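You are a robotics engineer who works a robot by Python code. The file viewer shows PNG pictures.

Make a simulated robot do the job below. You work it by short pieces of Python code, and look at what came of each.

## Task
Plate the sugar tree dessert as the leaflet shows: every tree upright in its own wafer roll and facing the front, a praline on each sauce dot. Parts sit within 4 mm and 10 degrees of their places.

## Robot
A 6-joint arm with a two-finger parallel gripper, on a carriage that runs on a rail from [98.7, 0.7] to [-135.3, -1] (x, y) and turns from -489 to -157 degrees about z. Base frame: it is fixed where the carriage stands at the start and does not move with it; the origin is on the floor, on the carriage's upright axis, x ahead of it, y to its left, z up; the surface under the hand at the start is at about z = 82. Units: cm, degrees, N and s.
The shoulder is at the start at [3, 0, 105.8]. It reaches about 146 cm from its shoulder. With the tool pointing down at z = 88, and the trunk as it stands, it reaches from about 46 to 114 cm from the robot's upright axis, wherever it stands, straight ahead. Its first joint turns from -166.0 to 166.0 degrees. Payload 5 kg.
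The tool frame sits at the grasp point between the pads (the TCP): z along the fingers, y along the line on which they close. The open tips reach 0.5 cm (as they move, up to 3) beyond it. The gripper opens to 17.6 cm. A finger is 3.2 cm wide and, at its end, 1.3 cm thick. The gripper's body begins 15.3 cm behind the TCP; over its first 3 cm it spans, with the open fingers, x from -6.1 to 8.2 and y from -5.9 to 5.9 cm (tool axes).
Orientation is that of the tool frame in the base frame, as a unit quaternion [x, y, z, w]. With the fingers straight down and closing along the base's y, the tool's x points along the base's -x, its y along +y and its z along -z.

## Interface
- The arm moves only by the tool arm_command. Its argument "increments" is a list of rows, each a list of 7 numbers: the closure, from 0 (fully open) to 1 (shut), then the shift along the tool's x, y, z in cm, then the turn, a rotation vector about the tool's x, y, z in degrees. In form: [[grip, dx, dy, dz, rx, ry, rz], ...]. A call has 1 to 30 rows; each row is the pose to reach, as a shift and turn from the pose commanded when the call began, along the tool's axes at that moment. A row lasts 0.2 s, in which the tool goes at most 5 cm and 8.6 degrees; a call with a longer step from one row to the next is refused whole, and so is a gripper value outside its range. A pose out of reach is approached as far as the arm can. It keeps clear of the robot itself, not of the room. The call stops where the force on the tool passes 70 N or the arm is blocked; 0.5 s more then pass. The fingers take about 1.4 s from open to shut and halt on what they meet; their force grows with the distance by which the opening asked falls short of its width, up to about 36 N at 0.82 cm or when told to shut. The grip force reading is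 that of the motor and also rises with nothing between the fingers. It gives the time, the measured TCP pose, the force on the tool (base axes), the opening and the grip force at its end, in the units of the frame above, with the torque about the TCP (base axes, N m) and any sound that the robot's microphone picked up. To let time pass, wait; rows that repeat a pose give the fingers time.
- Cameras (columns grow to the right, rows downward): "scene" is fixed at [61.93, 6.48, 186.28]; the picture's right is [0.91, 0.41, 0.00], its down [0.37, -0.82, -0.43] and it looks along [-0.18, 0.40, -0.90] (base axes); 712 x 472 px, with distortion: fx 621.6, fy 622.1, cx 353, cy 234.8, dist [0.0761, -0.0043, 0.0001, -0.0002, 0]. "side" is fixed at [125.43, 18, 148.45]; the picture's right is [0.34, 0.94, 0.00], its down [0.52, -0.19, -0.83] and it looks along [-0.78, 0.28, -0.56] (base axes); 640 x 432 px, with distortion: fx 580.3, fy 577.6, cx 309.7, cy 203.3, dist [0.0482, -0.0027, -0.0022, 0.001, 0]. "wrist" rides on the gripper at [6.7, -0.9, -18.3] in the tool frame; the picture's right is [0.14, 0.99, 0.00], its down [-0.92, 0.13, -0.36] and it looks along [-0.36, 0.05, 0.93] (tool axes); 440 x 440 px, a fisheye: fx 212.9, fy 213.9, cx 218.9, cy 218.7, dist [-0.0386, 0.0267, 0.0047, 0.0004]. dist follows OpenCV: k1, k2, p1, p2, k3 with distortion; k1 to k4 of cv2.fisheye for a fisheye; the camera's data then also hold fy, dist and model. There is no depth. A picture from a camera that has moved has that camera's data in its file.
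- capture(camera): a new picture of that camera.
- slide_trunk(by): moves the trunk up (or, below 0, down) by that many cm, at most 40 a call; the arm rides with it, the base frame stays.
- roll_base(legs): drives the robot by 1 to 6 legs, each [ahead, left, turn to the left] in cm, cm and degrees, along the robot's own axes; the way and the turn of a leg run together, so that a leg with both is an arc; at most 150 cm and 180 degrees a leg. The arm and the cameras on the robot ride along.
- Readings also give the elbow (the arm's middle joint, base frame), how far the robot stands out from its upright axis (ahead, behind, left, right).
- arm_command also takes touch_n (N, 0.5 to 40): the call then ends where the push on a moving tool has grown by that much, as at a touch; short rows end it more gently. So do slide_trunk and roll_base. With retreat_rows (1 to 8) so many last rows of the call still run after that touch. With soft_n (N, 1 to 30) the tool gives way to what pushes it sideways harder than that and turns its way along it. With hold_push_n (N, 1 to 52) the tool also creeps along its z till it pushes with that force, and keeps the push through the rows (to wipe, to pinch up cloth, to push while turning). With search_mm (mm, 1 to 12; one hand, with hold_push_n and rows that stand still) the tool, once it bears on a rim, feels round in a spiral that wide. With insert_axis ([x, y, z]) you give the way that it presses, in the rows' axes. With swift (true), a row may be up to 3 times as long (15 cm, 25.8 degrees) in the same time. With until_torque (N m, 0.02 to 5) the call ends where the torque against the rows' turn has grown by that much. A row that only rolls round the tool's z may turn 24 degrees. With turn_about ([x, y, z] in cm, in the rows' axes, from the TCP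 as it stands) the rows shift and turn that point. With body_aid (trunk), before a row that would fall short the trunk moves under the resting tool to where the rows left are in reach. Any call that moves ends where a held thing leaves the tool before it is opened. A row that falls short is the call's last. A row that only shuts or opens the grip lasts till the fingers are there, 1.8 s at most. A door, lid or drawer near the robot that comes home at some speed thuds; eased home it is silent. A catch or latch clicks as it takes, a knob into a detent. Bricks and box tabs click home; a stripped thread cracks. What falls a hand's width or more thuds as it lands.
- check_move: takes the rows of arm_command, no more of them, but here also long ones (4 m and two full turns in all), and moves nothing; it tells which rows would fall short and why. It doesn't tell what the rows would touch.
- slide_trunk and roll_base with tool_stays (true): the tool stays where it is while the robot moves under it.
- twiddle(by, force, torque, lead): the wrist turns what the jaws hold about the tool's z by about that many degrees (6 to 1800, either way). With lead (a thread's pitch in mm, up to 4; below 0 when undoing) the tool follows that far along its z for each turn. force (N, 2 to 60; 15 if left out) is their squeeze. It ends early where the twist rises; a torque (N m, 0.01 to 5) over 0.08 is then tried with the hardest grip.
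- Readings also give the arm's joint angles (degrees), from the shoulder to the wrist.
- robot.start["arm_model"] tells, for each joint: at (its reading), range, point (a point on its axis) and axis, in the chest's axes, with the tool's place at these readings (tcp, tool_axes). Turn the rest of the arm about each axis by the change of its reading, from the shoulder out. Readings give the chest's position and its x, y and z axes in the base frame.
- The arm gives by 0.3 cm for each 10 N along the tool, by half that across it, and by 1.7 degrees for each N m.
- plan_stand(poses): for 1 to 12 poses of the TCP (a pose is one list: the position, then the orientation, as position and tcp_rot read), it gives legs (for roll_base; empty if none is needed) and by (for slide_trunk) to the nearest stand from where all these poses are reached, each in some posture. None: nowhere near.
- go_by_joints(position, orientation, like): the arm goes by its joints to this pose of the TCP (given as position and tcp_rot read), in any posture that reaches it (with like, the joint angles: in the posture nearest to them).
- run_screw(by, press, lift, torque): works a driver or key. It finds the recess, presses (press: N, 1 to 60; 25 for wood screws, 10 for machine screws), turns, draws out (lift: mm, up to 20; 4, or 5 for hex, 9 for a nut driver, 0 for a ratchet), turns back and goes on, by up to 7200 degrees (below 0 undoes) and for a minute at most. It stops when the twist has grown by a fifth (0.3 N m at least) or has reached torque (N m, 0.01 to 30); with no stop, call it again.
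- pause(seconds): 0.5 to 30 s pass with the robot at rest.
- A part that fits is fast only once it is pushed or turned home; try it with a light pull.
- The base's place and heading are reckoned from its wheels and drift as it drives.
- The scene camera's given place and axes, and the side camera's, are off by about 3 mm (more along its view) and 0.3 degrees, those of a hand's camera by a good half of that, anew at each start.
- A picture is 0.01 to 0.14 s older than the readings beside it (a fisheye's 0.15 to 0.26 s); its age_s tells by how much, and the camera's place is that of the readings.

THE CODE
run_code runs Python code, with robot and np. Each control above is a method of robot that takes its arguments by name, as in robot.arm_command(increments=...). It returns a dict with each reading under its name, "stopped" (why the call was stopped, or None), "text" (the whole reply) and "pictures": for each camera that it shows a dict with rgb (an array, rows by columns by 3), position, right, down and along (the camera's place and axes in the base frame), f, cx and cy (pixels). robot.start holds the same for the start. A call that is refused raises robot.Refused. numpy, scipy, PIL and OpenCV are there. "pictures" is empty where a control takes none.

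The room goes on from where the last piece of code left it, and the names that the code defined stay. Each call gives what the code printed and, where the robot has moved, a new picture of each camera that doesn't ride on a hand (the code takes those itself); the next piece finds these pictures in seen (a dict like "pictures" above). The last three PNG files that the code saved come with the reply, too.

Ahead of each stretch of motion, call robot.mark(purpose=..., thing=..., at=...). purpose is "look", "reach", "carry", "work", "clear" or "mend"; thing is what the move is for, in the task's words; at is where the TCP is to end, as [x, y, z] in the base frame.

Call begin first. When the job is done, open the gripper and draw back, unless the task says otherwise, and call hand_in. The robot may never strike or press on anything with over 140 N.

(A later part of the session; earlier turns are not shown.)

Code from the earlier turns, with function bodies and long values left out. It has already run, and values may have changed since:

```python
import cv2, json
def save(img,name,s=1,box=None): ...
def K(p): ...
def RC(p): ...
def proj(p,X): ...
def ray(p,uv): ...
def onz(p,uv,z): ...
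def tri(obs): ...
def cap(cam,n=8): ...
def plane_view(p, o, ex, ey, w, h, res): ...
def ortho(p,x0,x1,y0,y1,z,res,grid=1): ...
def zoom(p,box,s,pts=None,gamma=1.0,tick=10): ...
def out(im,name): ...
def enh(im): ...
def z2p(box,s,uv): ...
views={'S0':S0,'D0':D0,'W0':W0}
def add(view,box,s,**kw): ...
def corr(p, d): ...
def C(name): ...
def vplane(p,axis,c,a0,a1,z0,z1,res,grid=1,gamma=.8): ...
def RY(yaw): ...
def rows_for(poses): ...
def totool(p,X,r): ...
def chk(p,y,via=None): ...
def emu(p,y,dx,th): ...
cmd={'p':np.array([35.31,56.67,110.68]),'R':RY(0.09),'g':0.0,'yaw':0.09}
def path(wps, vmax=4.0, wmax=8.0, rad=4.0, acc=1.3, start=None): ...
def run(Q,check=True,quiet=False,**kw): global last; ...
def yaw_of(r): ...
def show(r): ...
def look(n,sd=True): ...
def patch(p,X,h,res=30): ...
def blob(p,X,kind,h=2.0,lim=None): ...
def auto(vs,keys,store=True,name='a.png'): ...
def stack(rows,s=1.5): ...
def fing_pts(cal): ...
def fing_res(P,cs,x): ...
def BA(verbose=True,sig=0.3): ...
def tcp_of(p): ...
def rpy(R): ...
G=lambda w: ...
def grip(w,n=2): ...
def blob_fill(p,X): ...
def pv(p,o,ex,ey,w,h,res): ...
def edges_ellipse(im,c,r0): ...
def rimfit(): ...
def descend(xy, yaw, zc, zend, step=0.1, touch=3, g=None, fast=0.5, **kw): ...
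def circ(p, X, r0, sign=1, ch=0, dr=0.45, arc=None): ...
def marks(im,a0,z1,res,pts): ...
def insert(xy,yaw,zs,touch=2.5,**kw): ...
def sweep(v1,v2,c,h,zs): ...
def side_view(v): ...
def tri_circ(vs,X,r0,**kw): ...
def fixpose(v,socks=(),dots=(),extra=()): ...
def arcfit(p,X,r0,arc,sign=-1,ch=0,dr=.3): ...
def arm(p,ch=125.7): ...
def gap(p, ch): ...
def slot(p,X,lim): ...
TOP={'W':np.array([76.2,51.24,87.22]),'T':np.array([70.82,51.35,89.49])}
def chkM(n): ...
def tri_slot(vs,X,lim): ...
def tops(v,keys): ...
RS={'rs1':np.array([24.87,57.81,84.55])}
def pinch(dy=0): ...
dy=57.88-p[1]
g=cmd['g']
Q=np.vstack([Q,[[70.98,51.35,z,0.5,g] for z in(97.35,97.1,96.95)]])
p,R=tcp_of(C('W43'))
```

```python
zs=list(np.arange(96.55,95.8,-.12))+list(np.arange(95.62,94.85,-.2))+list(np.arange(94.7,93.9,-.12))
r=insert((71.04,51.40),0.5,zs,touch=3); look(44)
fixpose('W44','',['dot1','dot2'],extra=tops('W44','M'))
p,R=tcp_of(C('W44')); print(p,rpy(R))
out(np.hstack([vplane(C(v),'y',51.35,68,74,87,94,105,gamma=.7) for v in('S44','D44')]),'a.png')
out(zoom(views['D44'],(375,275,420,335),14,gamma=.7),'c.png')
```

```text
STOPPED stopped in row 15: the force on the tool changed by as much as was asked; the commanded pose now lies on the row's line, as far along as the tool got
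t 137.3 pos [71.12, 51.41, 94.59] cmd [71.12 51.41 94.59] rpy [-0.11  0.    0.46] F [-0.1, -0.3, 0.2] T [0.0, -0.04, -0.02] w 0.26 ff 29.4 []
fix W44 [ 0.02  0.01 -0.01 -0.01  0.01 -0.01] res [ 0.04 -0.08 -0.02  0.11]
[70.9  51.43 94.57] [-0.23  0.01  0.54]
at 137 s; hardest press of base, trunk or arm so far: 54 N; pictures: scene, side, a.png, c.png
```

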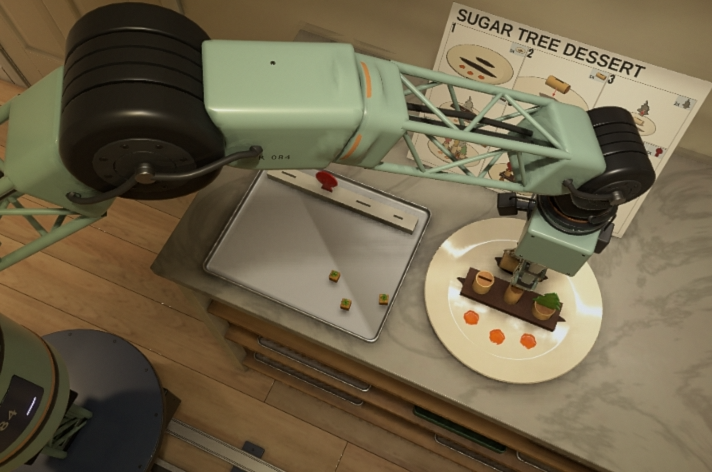

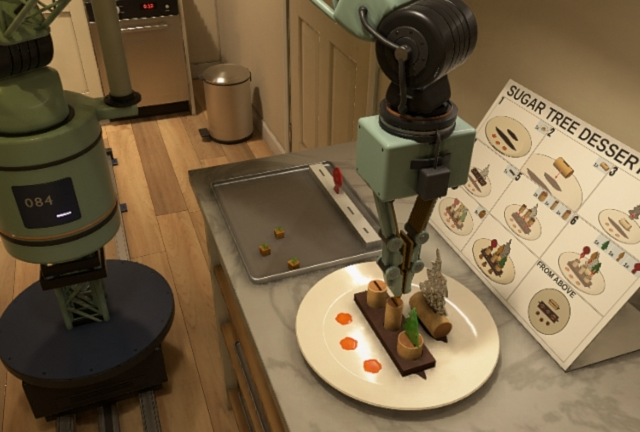

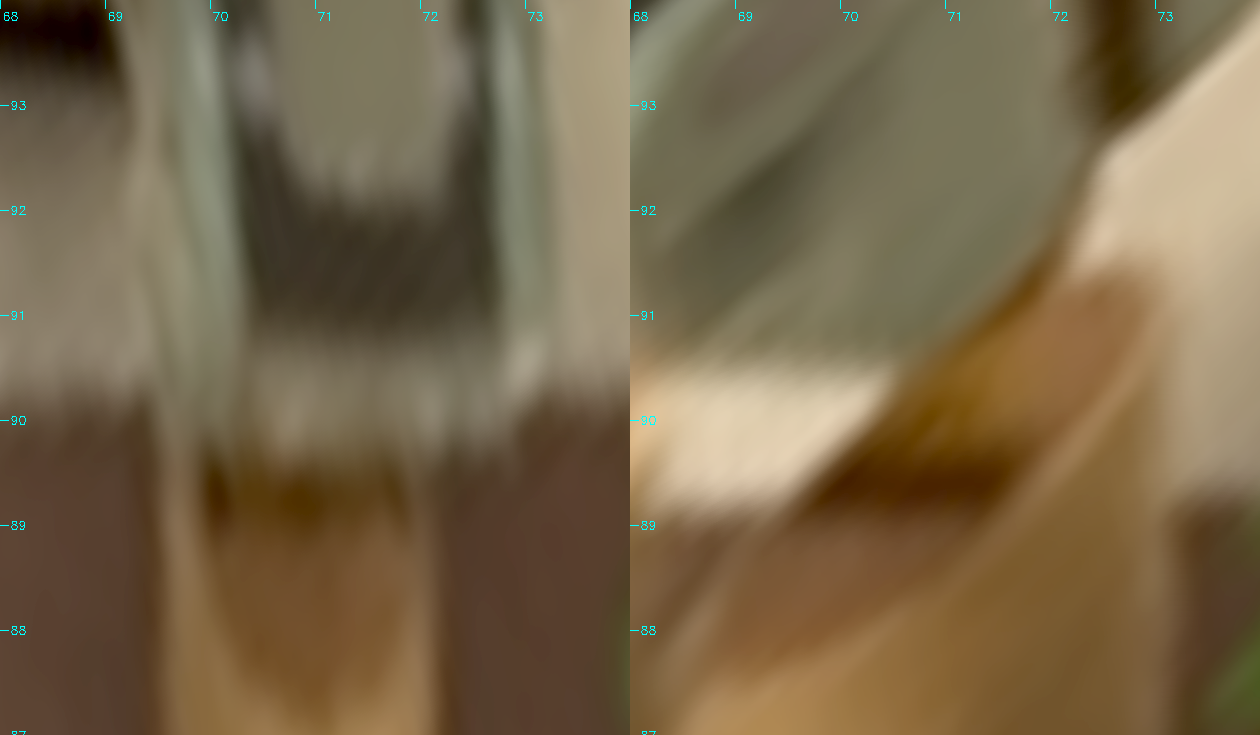

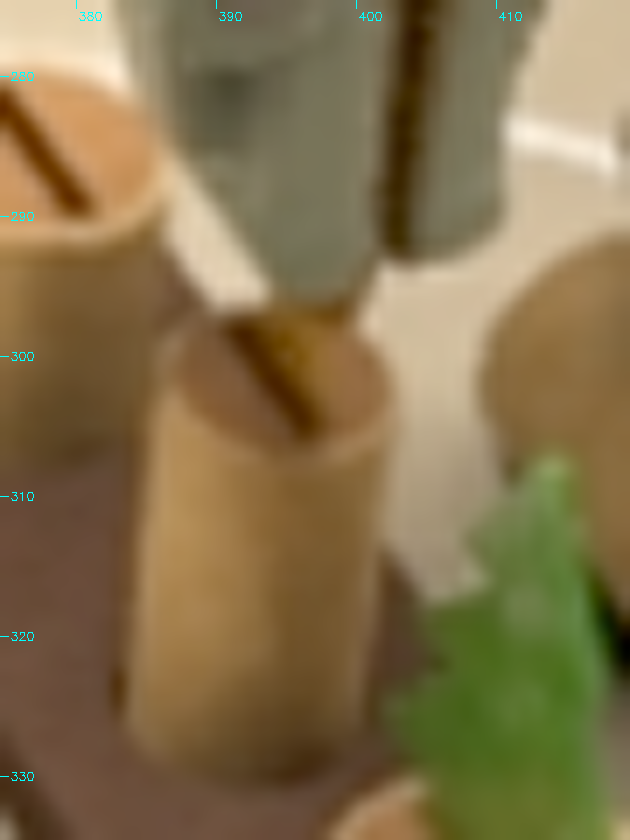

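```python
robot.mark(purpose='clear',thing='amber sugar tree',at=[71,51.4,101])
r=grip(2.0,1)
robot.mark(purpose='reach',thing='red sugar tree',at=[32.8,57.85,89.6])
Q=path([(71.04,51.4,103,0.5,G(2.2)),(58,52,102,0.2,G(2.2)),(32.87,57.92,98,0,G(2.2)),(32.87,57.92,94.3,0,G(2.2))],rad=3); print(len(Q),np.min([gap(q[:3],107.8) for q in Q],0))
r=run(Q); look(45); assert 'leant' not in r['text']
RS['rs4']=slot(C('S45'),np.array([47.3,57.88,84.55]),1.7)[0]; print(RS, slot(C('S45'),RS['rs3'],1.7))
fixpose('W45','',[],extra=[(X,proj(C('W45'),slot(C('W45'),X,1.7)[0])[0]) for X in RS.values()])
p,R=tcp_of(C('W45')); print(p,rpy(R))
out(np.vstack([ortho(C(v),22,50,55,61,84.55,48,1) for v in('W45','S45')]),'b.png')
out(zoom(views['D45'],(330,240,480,400),7,gamma=.7),'c.png')
```

```text
t 137.9 pos [71.12, 51.41, 94.59] cmd [71.04 51.4  94.59] rpy [-0.11  0.    0.46] F [-0.1, -0.2, -0.1] T [0.02, -0.01, 0.0] w 1.99 ff 0.1 ['mean force: [0.38, -0.28, 0.1]']
16 [13.94 13.02 12.09 10.64  9.2   9.95]
t 141.6 pos [32.89, 57.91, 94.19] cmd [32.87 57.92 94.3 ] rpy [ 0.11 -0.11 -0.11] F [-0.7, 0.1, -0.5] T [-0.01, 0.01, 0.01] w 2.17 ff 0.1 []
{'rs1': array([24.87, 57.81, 84.55]), 'rs3': array([40.3 , 57.87, 84.55]), 'rs4': array([47.3 , 57.89, 84.55])} (array([40.31, 57.87, 84.55]), np.float64(-0.051377752908990715), array([2.75, 0.4 ]))
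fix W45 [ 0.09 -0.02  0.    0.01  0.05 -0.01] res [ 0.   -0.01  0.03 -0.03  0.11  0.01]
[32.89 57.94 94.18] [-0.09 -0.2  -0.04]
at 142 s; hardest press of base, trunk or arm so far: 54 N; pictures: scene, side, b.png, c.png
```

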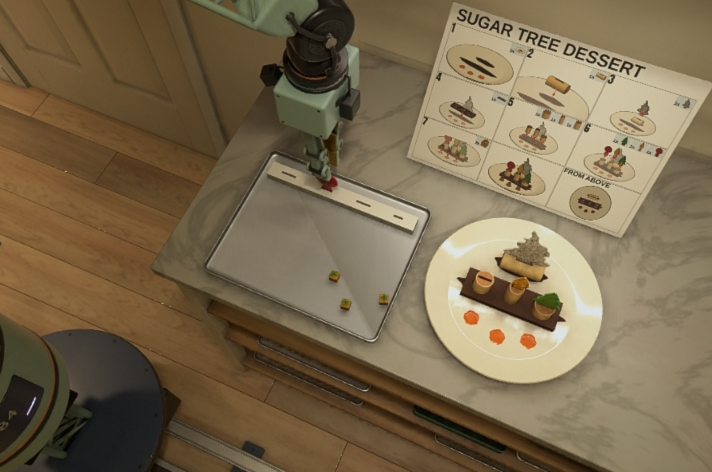

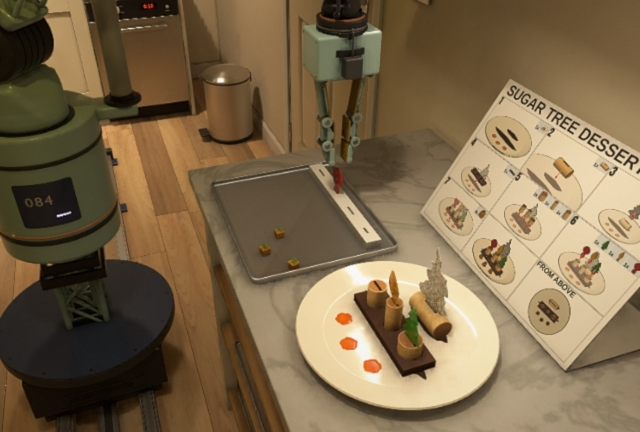

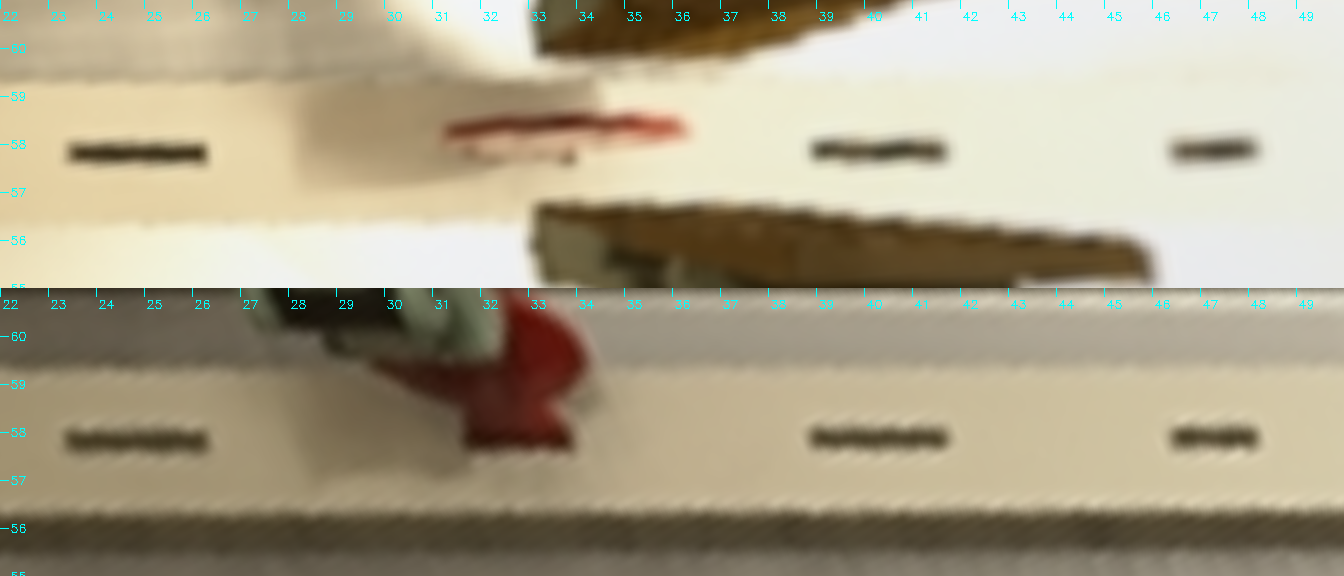

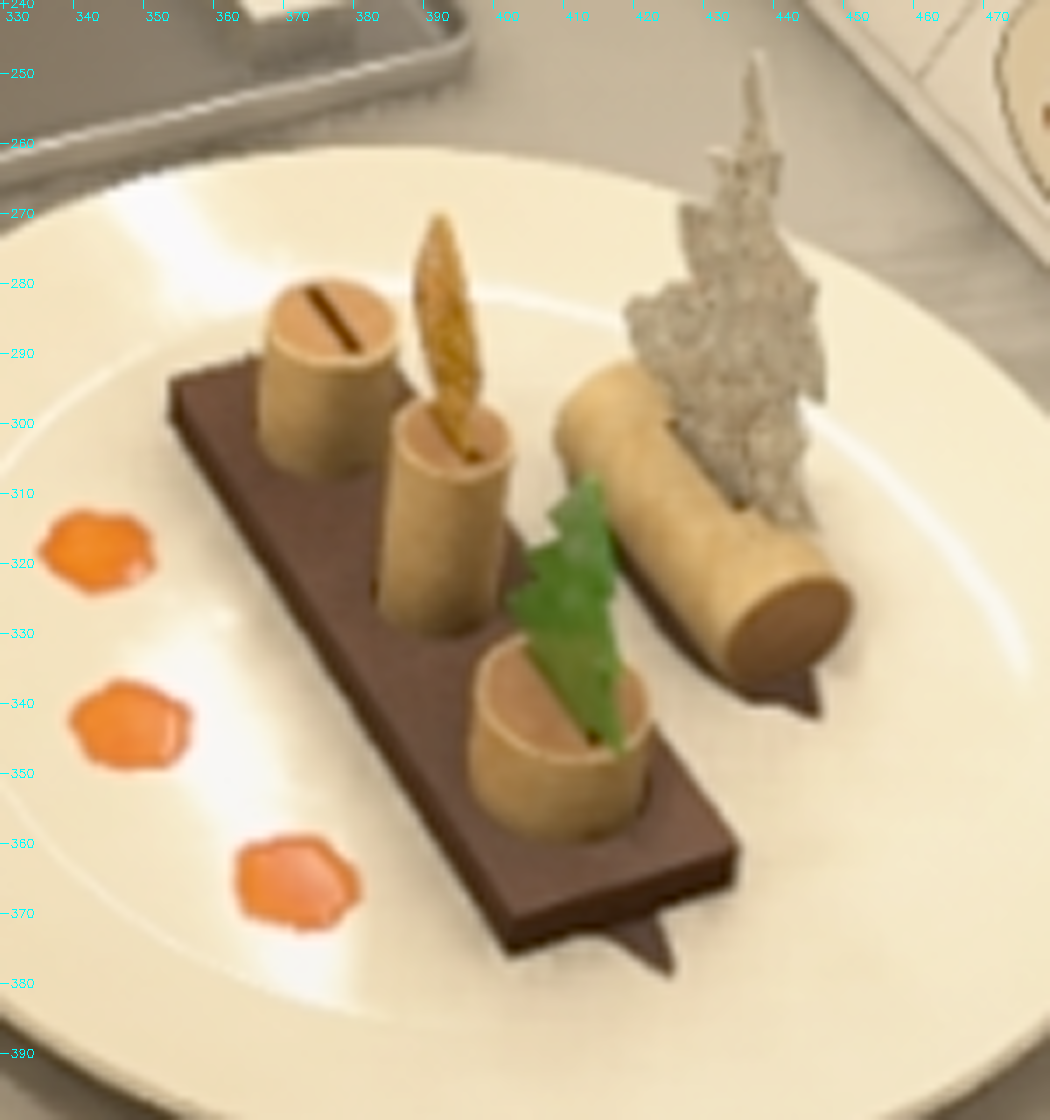

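```python
r=run(path([(32.85,57.91,89.8,0,G(1.8))],vmax=1.5)); look(46,False)
fixpose('W46','',[],extra=[(X,proj(C('W46'),slot(C('W46'),X,1.7)[0])[0]) for X in [RS['rs1']]])
p,R=tcp_of(C('W46')); print(p,rpy(R))
dy=57.84-p[1]; print(dy); assert abs(dy)<.3
r=pinch(float(dy*.7) if abs(dy)>.1 else 0); assert .15<r['width']<.4
look(47,False)
fixpose('W47','',[],extra=[(X,proj(C('W47'),slot(C('W47'),X,1.7)[0])[0]) for X in [RS['rs1']]])
p,R=tcp_of(C('W47')); print(p,rpy(R)); offx=32.8-p[0]
g=cmd['g']
robot.mark(purpose='carry',thing='red sugar tree',at=[65.57,51.2,93.35])
tx,ty=65.57+0.15-offx,51.19+0.1
Q=path([(cmd['p'][0],cmd['p'][1],96,0,g),(52,52,99.5,0.5,g),(tx,ty,99.5,0.8,g),(tx,ty,96.45,0.8,g)],rad=3,acc=1.0)
Q=np.vstack([Q,[[tx,ty,z,0.8,g] for z in(96.1,95.85,95.7)]]); print(len(Q))
r=run(Q); look(48)
add('W48',(0,0),1); 
p,R=tcp_of(C('W48')); print(p,rpy(R))
print(arcfit(C('W48'),TOP['M'],1.53,(110,250)),TOP['M'])
out(np.hstack([vplane(C(v),'y',51.19,62.5,68.5,86.3,93.3,105,gamma=.7) for v in('S48','D48')]),'a.png')
out(ortho(C('W48'),62.5,67.5,49.3,53.1,88.29,200,1),'b.png')
out(zoom(views['D48'],(355,250,410,305),14,gamma=.7),'c.png')
```

```text
t 143.3 pos [32.77, 57.84, 89.68] cmd [32.85 57.91 89.8 ] rpy [ 0.    0.   -0.11] F [-0.2, 0.3, 0.2] T [0.0, 0.04, 0.02] w 1.77 ff 0.9 []
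fix W46 [ 0.08  0.07  0.03 -0.03  0.03  0.01] res [0.08 0.08]
[32.81 57.89 89.71] [-0.19 -0.02 -0.04]
-0.045101442245346846
t 144.8 pos [32.75, 57.83, 89.7] cmd [32.85 57.91 89.8 ] rpy [-0.11 -0.11 -0.11] F [0.4, -0.6, -0.6] T [0.0, 0.03, -0.03] w 0.22 ff 29.3 ['mean force: [-0.09, -0.15, 0.19]']
fix W47 [ 0.07  0.07  0.03 -0.03  0.03  0.01] res [0.08 0.08]
[32.8  57.86 89.72] [-0.2  -0.01 -0.05]
18
t 148.9 pos [65.79, 51.23, 95.68] cmd [65.72 51.29 95.7 ] rpy [-0.   -0.11  0.57] F [-0.7, -0.1, -0.1] T [-0.02, 0.0, 0.01] w 0.22 ff 29.6 []
[65.69 51.35 95.68] [-0.14 -0.01  0.56]
(array([65.65, 51.26, 88.29]), 0.014) [65.57 51.19 88.29]
at 149 s; hardest press of base, trunk or arm so far: 54 N; pictures: scene, side, a.png, b.png, c.png
```

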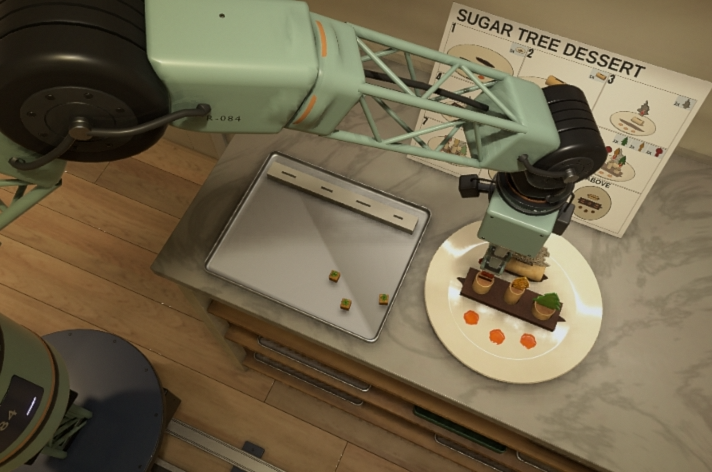

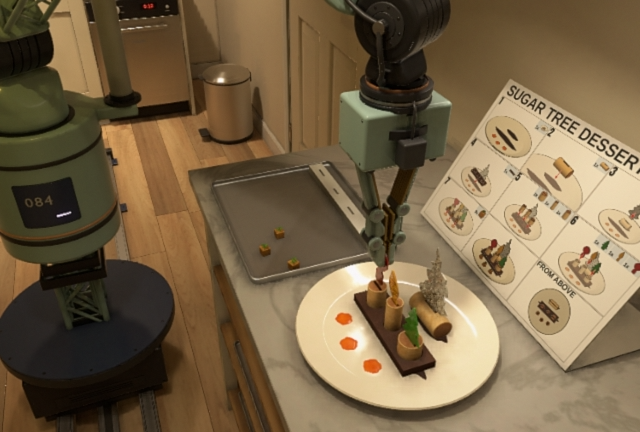

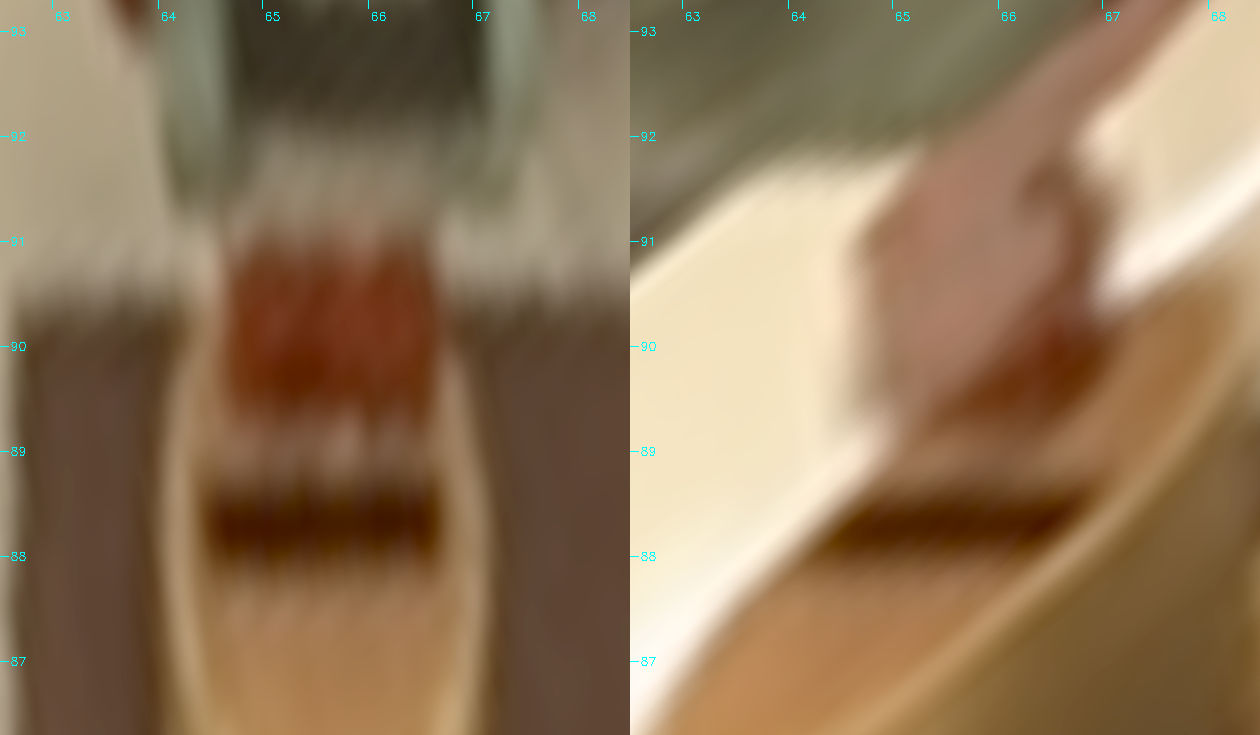

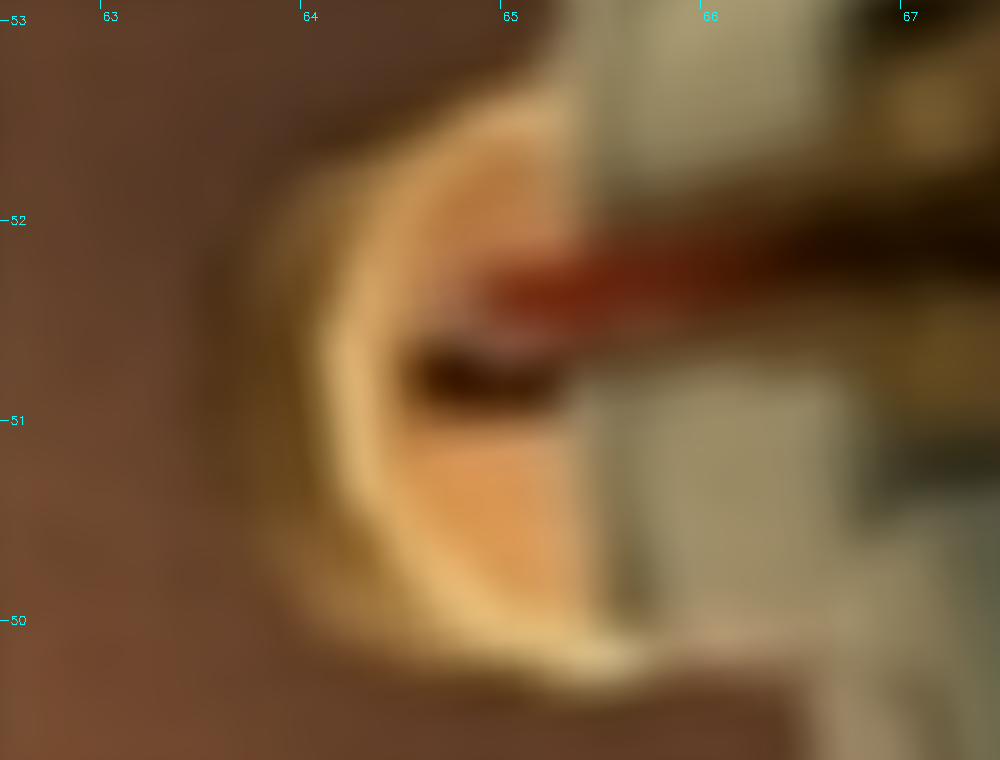

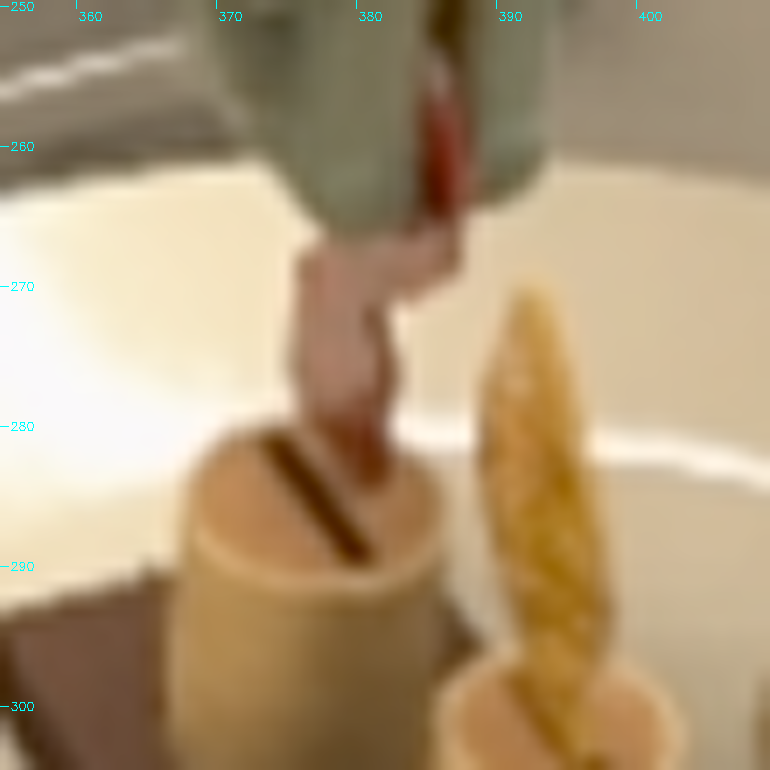

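```python
zs=[95.58,95.46]+list(np.arange(95.32,94.5,-.13))+list(np.arange(94.35,93.55,-.2))+list(np.arange(93.42,92.6,-.12))
r=insert((tx-.06,ty-.085),0.8,zs,touch=3); look(49)
p,R=tcp_of(C('W49')); print(p,rpy(R))
print(arcfit(C('W49'),TOP['M'],1.53,(110,250)),TOP['M'])
out(np.hstack([vplane(C(v),'y',51.19,62.5,68.5,86.3,93.3,105,gamma=.7) for v in('S49','D49')]),'a.png')
out(zoom(views['D49'],(355,260,410,315),14,gamma=.7),'c.png')
```

```text
STOPPED stopped in row 18: the force on the tool changed by as much as was asked; the commanded pose now lies on the row's line, as far along as the tool got
t 152.9 pos [65.56, 51.19, 93.23] cmd [65.56 51.19 93.23] rpy [ 0.11 -0.12  0.57] F [-0.5, 0.5, 0.0] T [-0.01, 0.02, 0.02] w 0.22 ff 29.1 []
[65.64 51.15 93.37] [0.02 0.   0.6 ]
(array([65.6 , 51.21, 88.29]), 0.113) [65.57 51.19 88.29]
at 153 s; hardest press of base, trunk or arm so far: 54 N; pictures: scene, side, a.png, c.png
```

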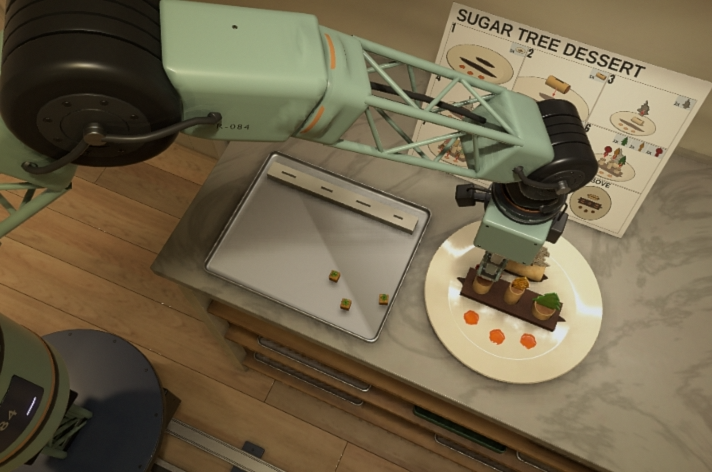

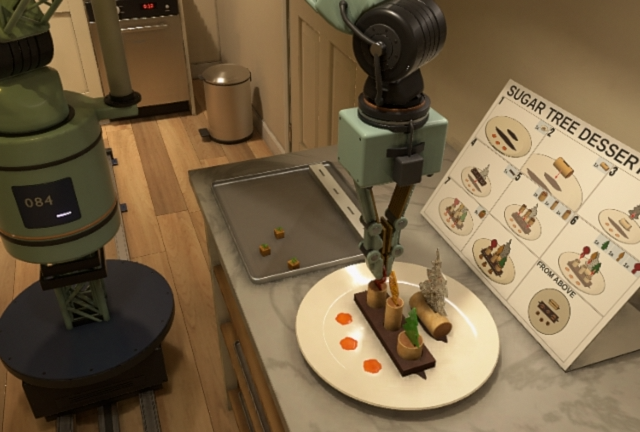

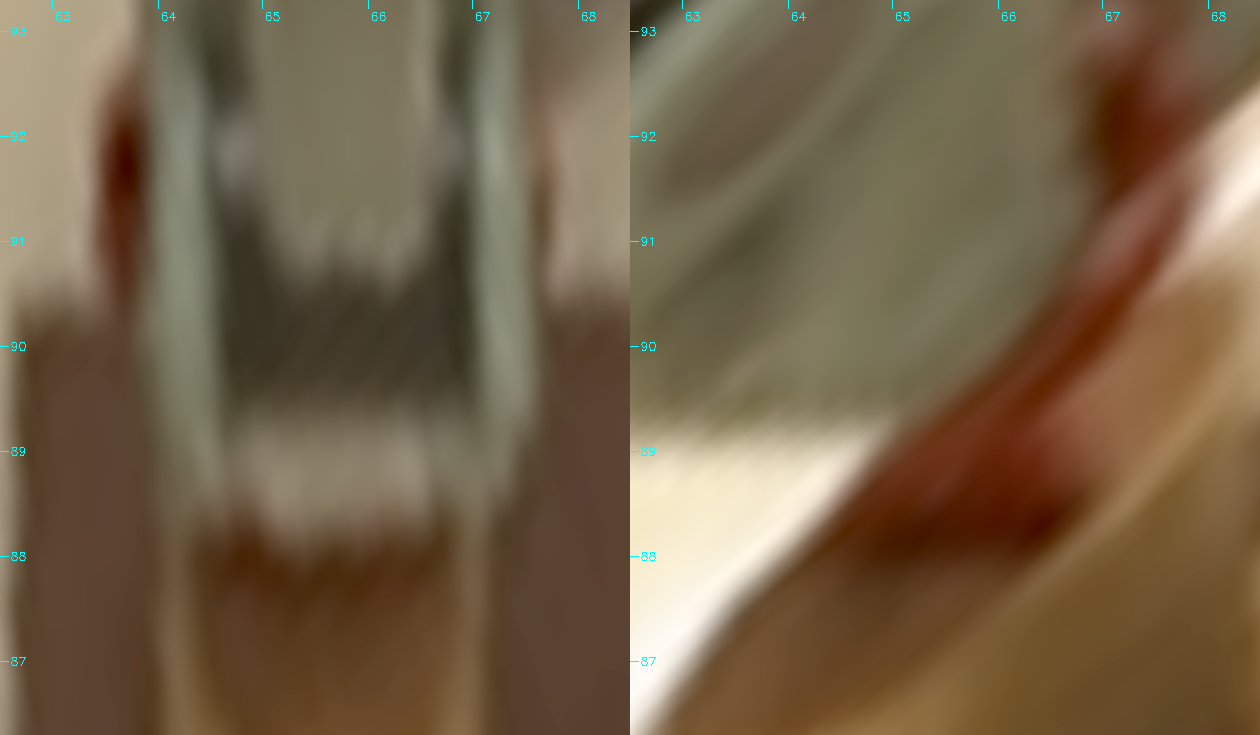

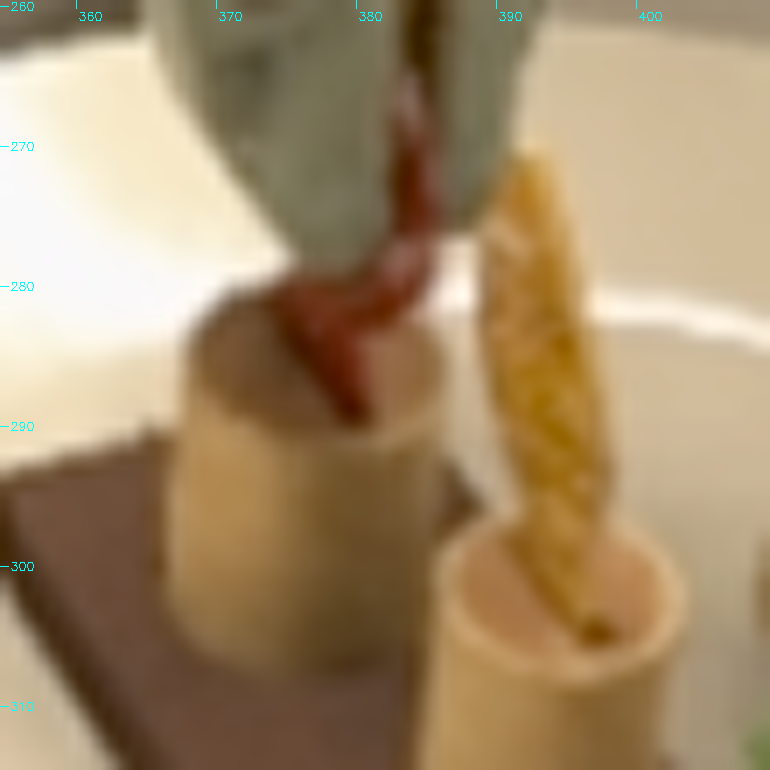

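```python
ims=[]
for v in('S49','W15','W5','W2'):
    ims.append(np.hstack([ortho(C(v),c[0]-2.2,c[0]+2.8,c[1]-2.2,c[1]+2.2,84.1,75,1) for c in([41.5,43],[45.5,39],[51,42.5])]))
out(np.vstack(ims),'a.png')
out(zoom(views['D49'],(250,220,320,285),18,gamma=.8),'b.png')
out(zoom(views['W15'],(125,5,185,90),14),'c.png')
```

```text
at 153 s; hardest press of base, trunk or arm so far: 54 N; pictures: a.png, b.png, c.png
```

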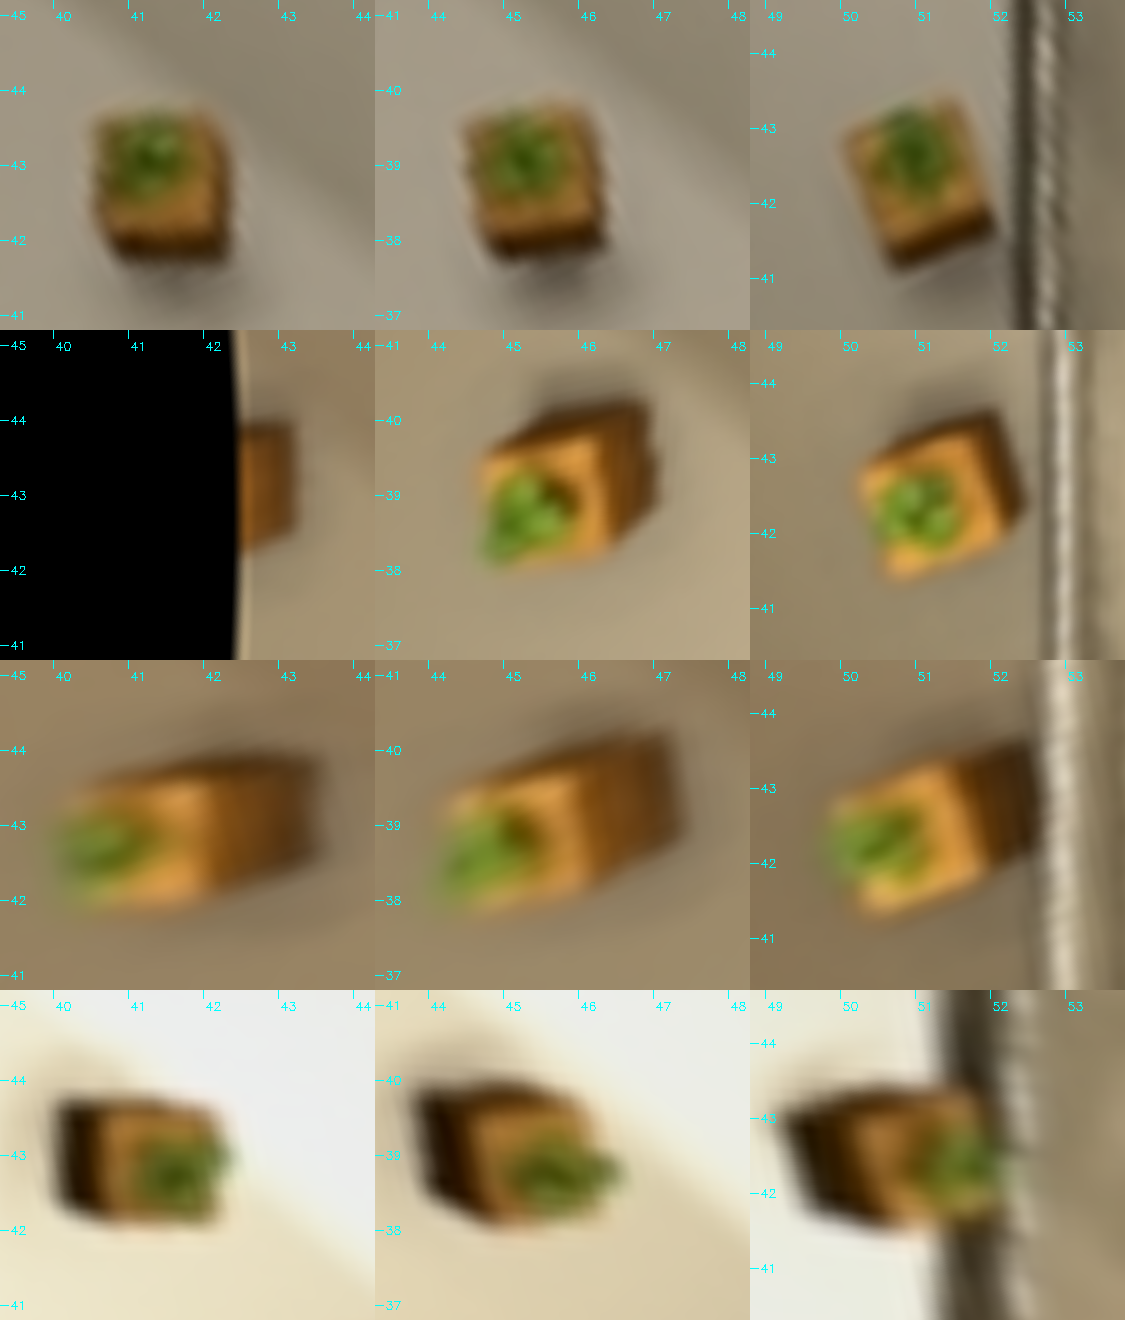

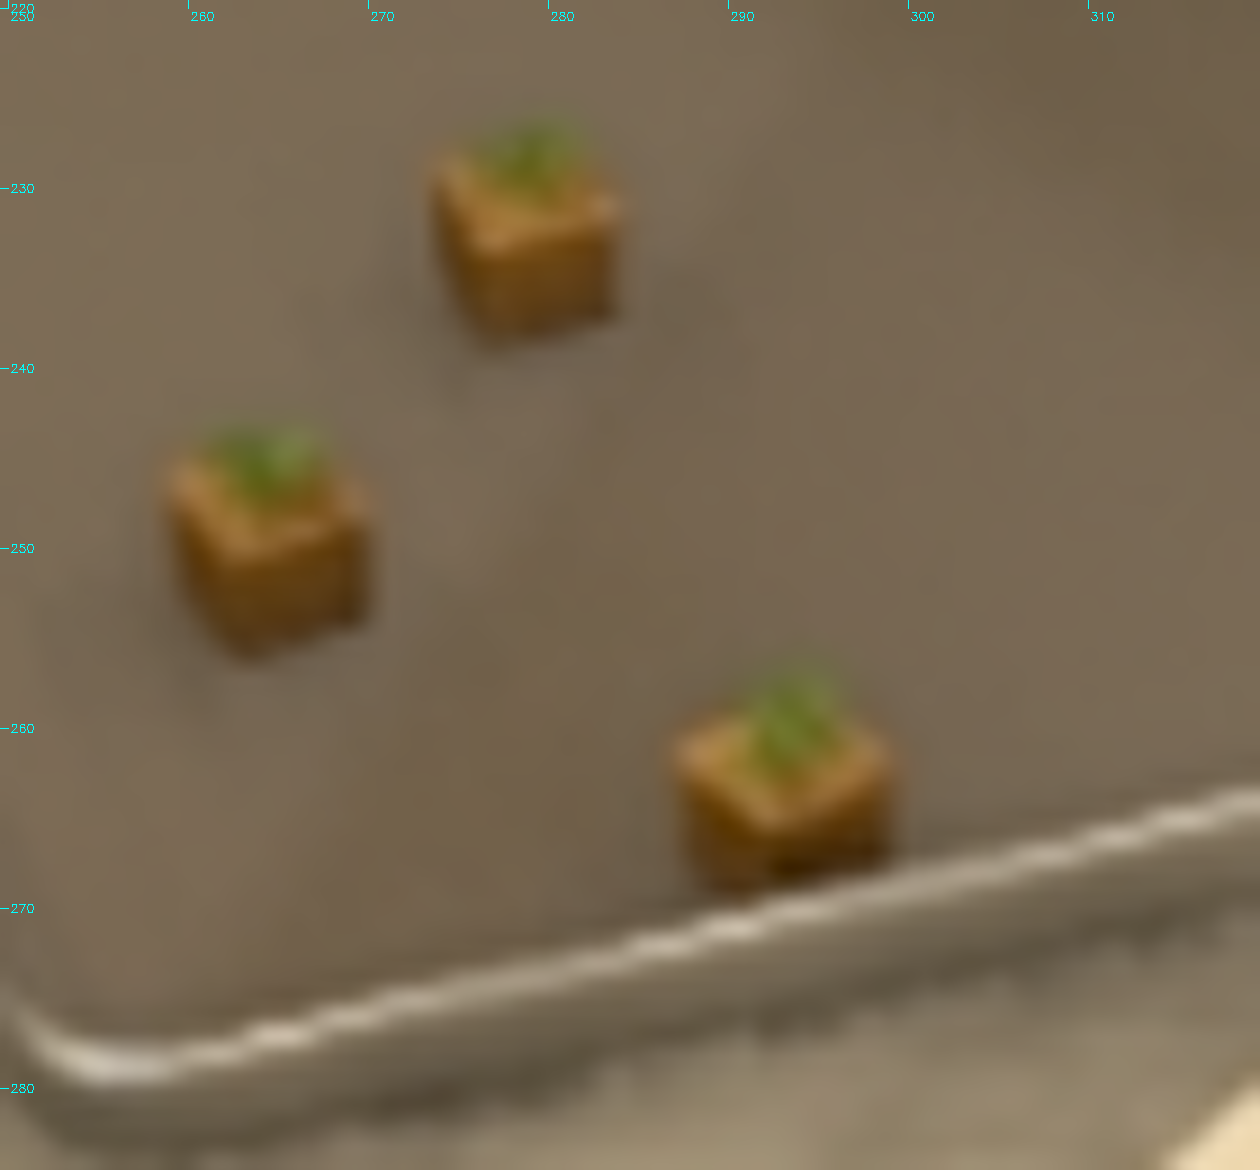

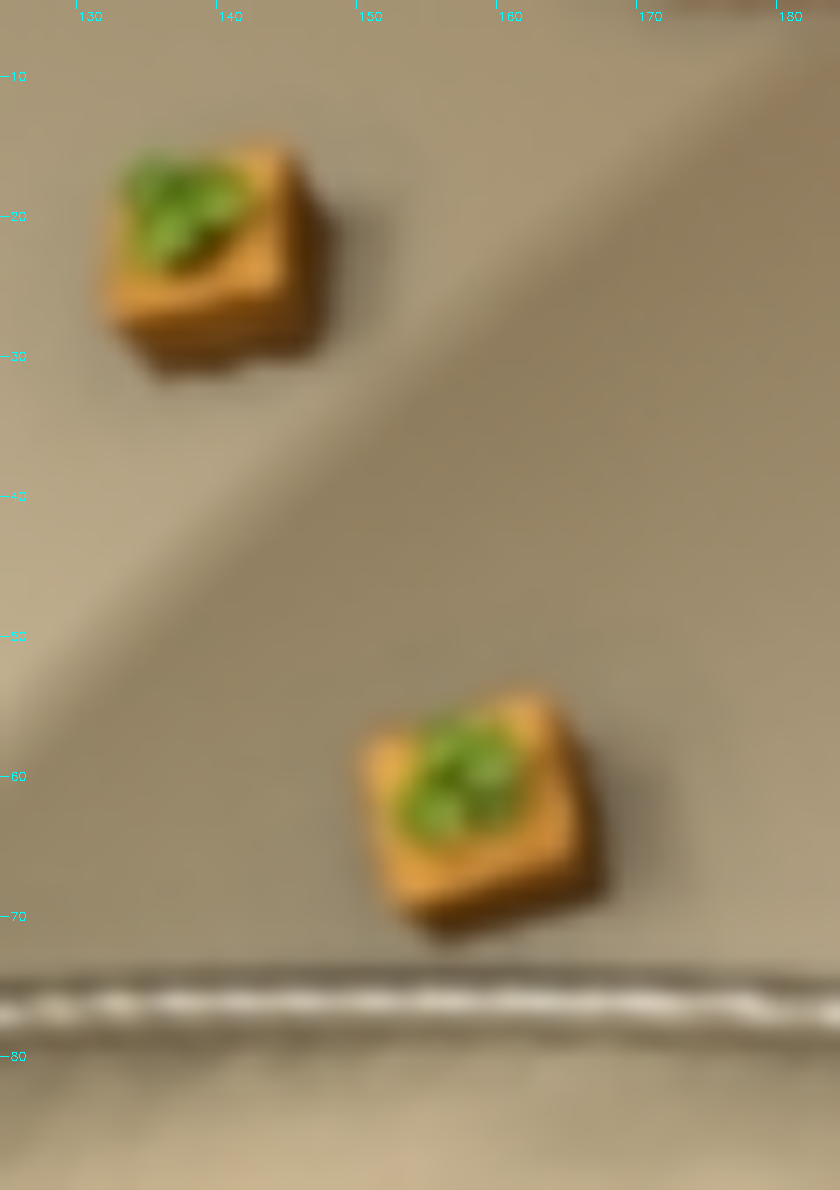

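```python
robot.mark(purpose='clear',thing='red sugar tree',at=[65.6,51.2,100])
r=grip(2.0,1)
robot.mark(purpose='reach',thing='praline',at=[50.0,42.0,85.7])
x0,y0=cmd['p'][:2]
Q=path([(x0,y0,101.5,0.8,G(2.2)),(50.03,42.06,97,21,G(2.4)),(50.03,42.06,88.6,21,G(2.4))],rad=3); print(len(Q)); print(Q[:6])
r=run(Q); look(50)
p,R=tcp_of(C('W50')); print(p,rpy(R))
def fingers_on(im,x0,y1,res,c,yaw,w):
    a=np.radians(yaw); u=np.array([np.cos(a),np.sin(a)]); n=np.array([-u[1],u[0]])
    for s in(1,-1):
        P=[np.array(c)+u*i*1.6+n*s*(w/2+j) for i,j in((-1,0),(1,0),(1,1.3),(-1,1.3))]
        cv2.polylines(im,[np.int32([[(q[0]-x0)*res,(y1-q[1])*res] for q in P])],True,(0,255,255),1)
    return im
out(np.hstack([fingers_on(ortho(C('W50'),46.5,54,38.5,46,z,95,1),46.5,46,95,p[:2],21,2.2) for z in(84.25,83.4)]),'a.png')
out(zoom(views['D50'],(330,240,480,400),7,gamma=.7),'c.png')
```

```text
t 153.4 pos [65.56, 51.19, 93.23] cmd [65.66 51.2  93.23] rpy [ 0.11 -0.12  0.57] F [0.5, -0.1, 0.0] T [0.04, -0.01, 0.0] w 1.99 ff 0.4 ['mean force: [0.27, 0.07, 0.13]']
12
[[ 65.66  51.2   94.28   0.8    0.88]
 [ 65.66  51.2   96.38   0.8    0.88]
 [ 65.56  51.15  99.53   0.93   0.88]
 [ 63.07  49.69 100.75   4.15   0.87]
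 [ 60.06  47.93  99.89   8.04   0.87]
 [ 57.05  46.17  99.02  11.93   0.87]]
t 156.5 pos [50.19, 42.04, 88.59] cmd [50.03 42.06 88.6 ] rpy [ 0.23 -0.04 20.85] F [-0.4, -0.2, -0.1] T [0.0, 0.01, -0.03] w 2.32 ff 0.0 []
[50.25 42.03 88.61] [-0.02  0.15 20.85]
at 156 s; hardest press of base, trunk or arm so far: 54 N; pictures: scene, side, a.png, c.png
```

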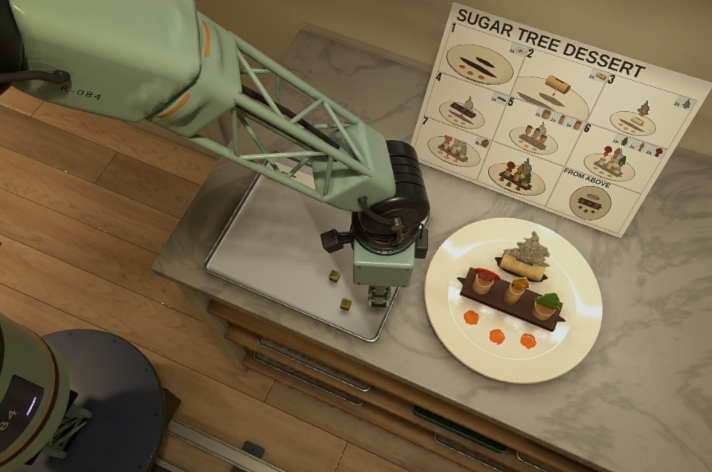

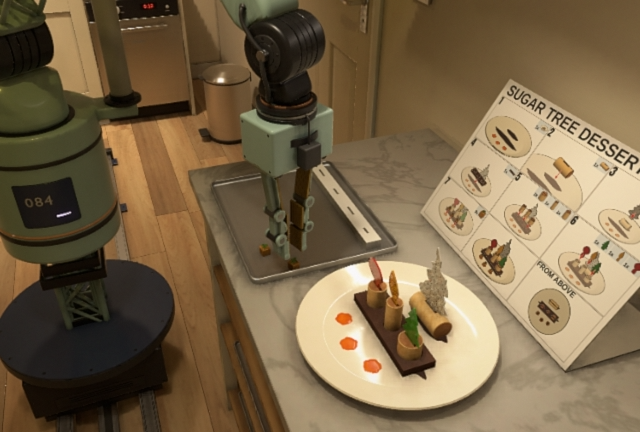

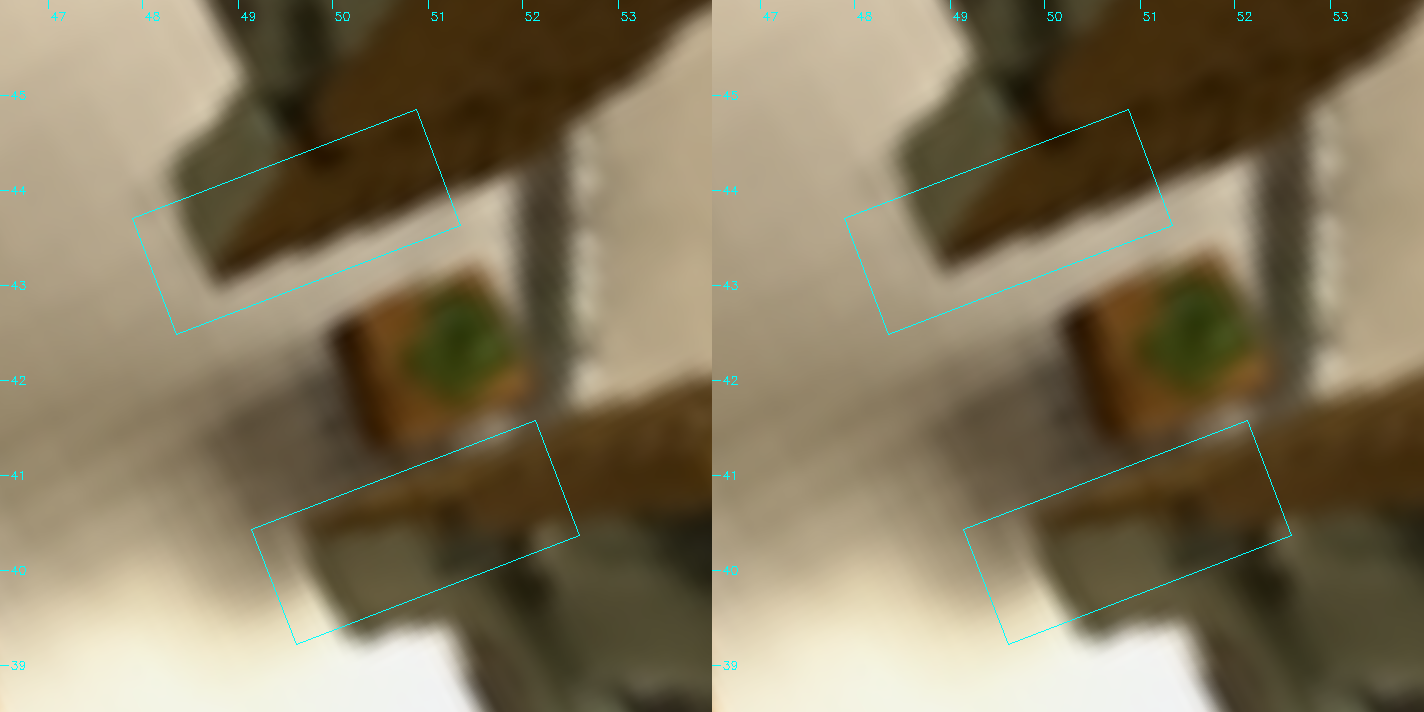

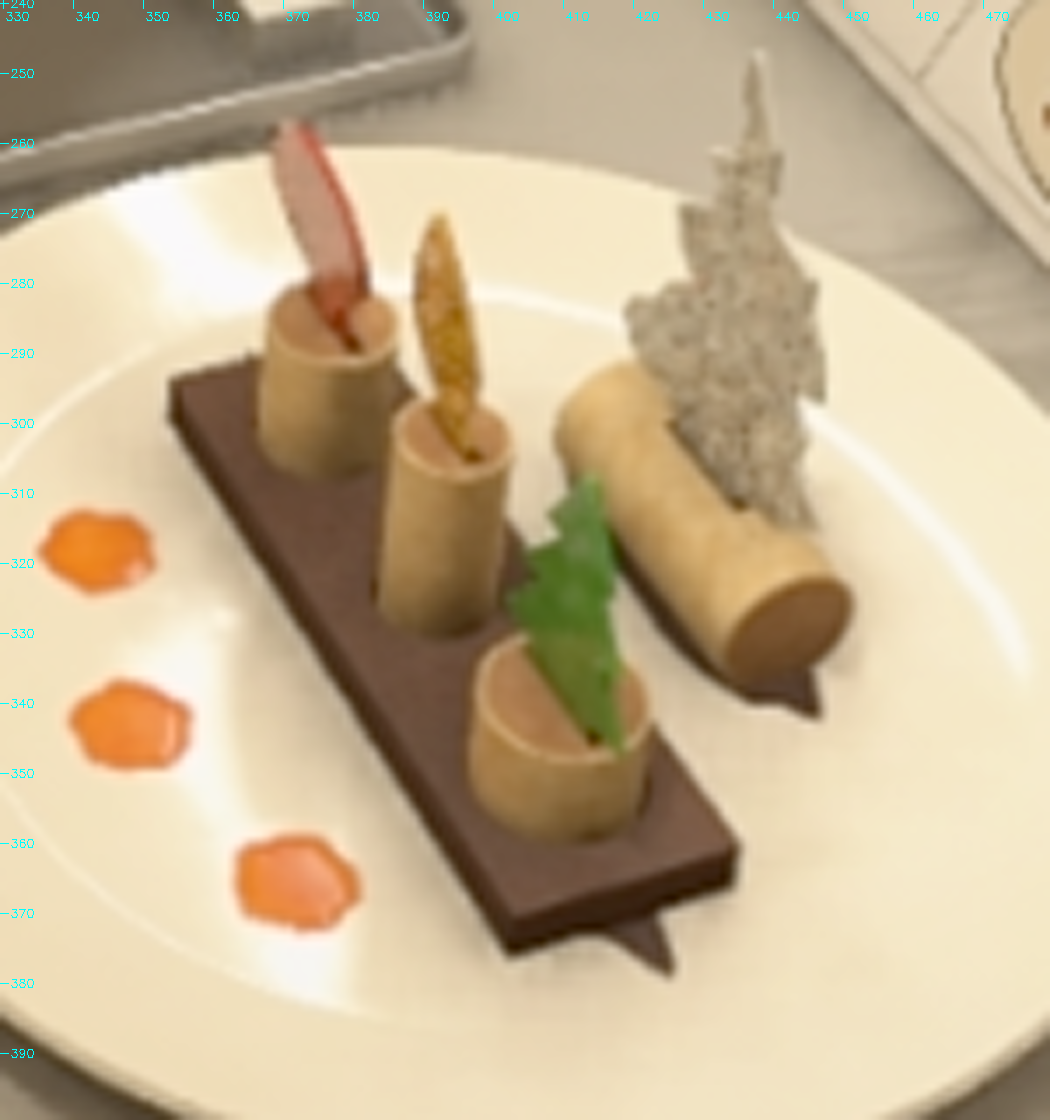

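```python
out(zoom(views['S50'],(455,225,575,345),10,gamma=.8),'a.png')
ims=[]
for y in (51.25,50.6):
    ims.append(np.hstack([vplane(C(v),'y',y,62,80,84,99,38,gamma=.8) for v in('S50','D50')]))
out(np.vstack(ims),'b.png')
```

```text
at 156 s; hardest press of base, trunk or arm so far: 54 N; pictures: a.png, b.png
```

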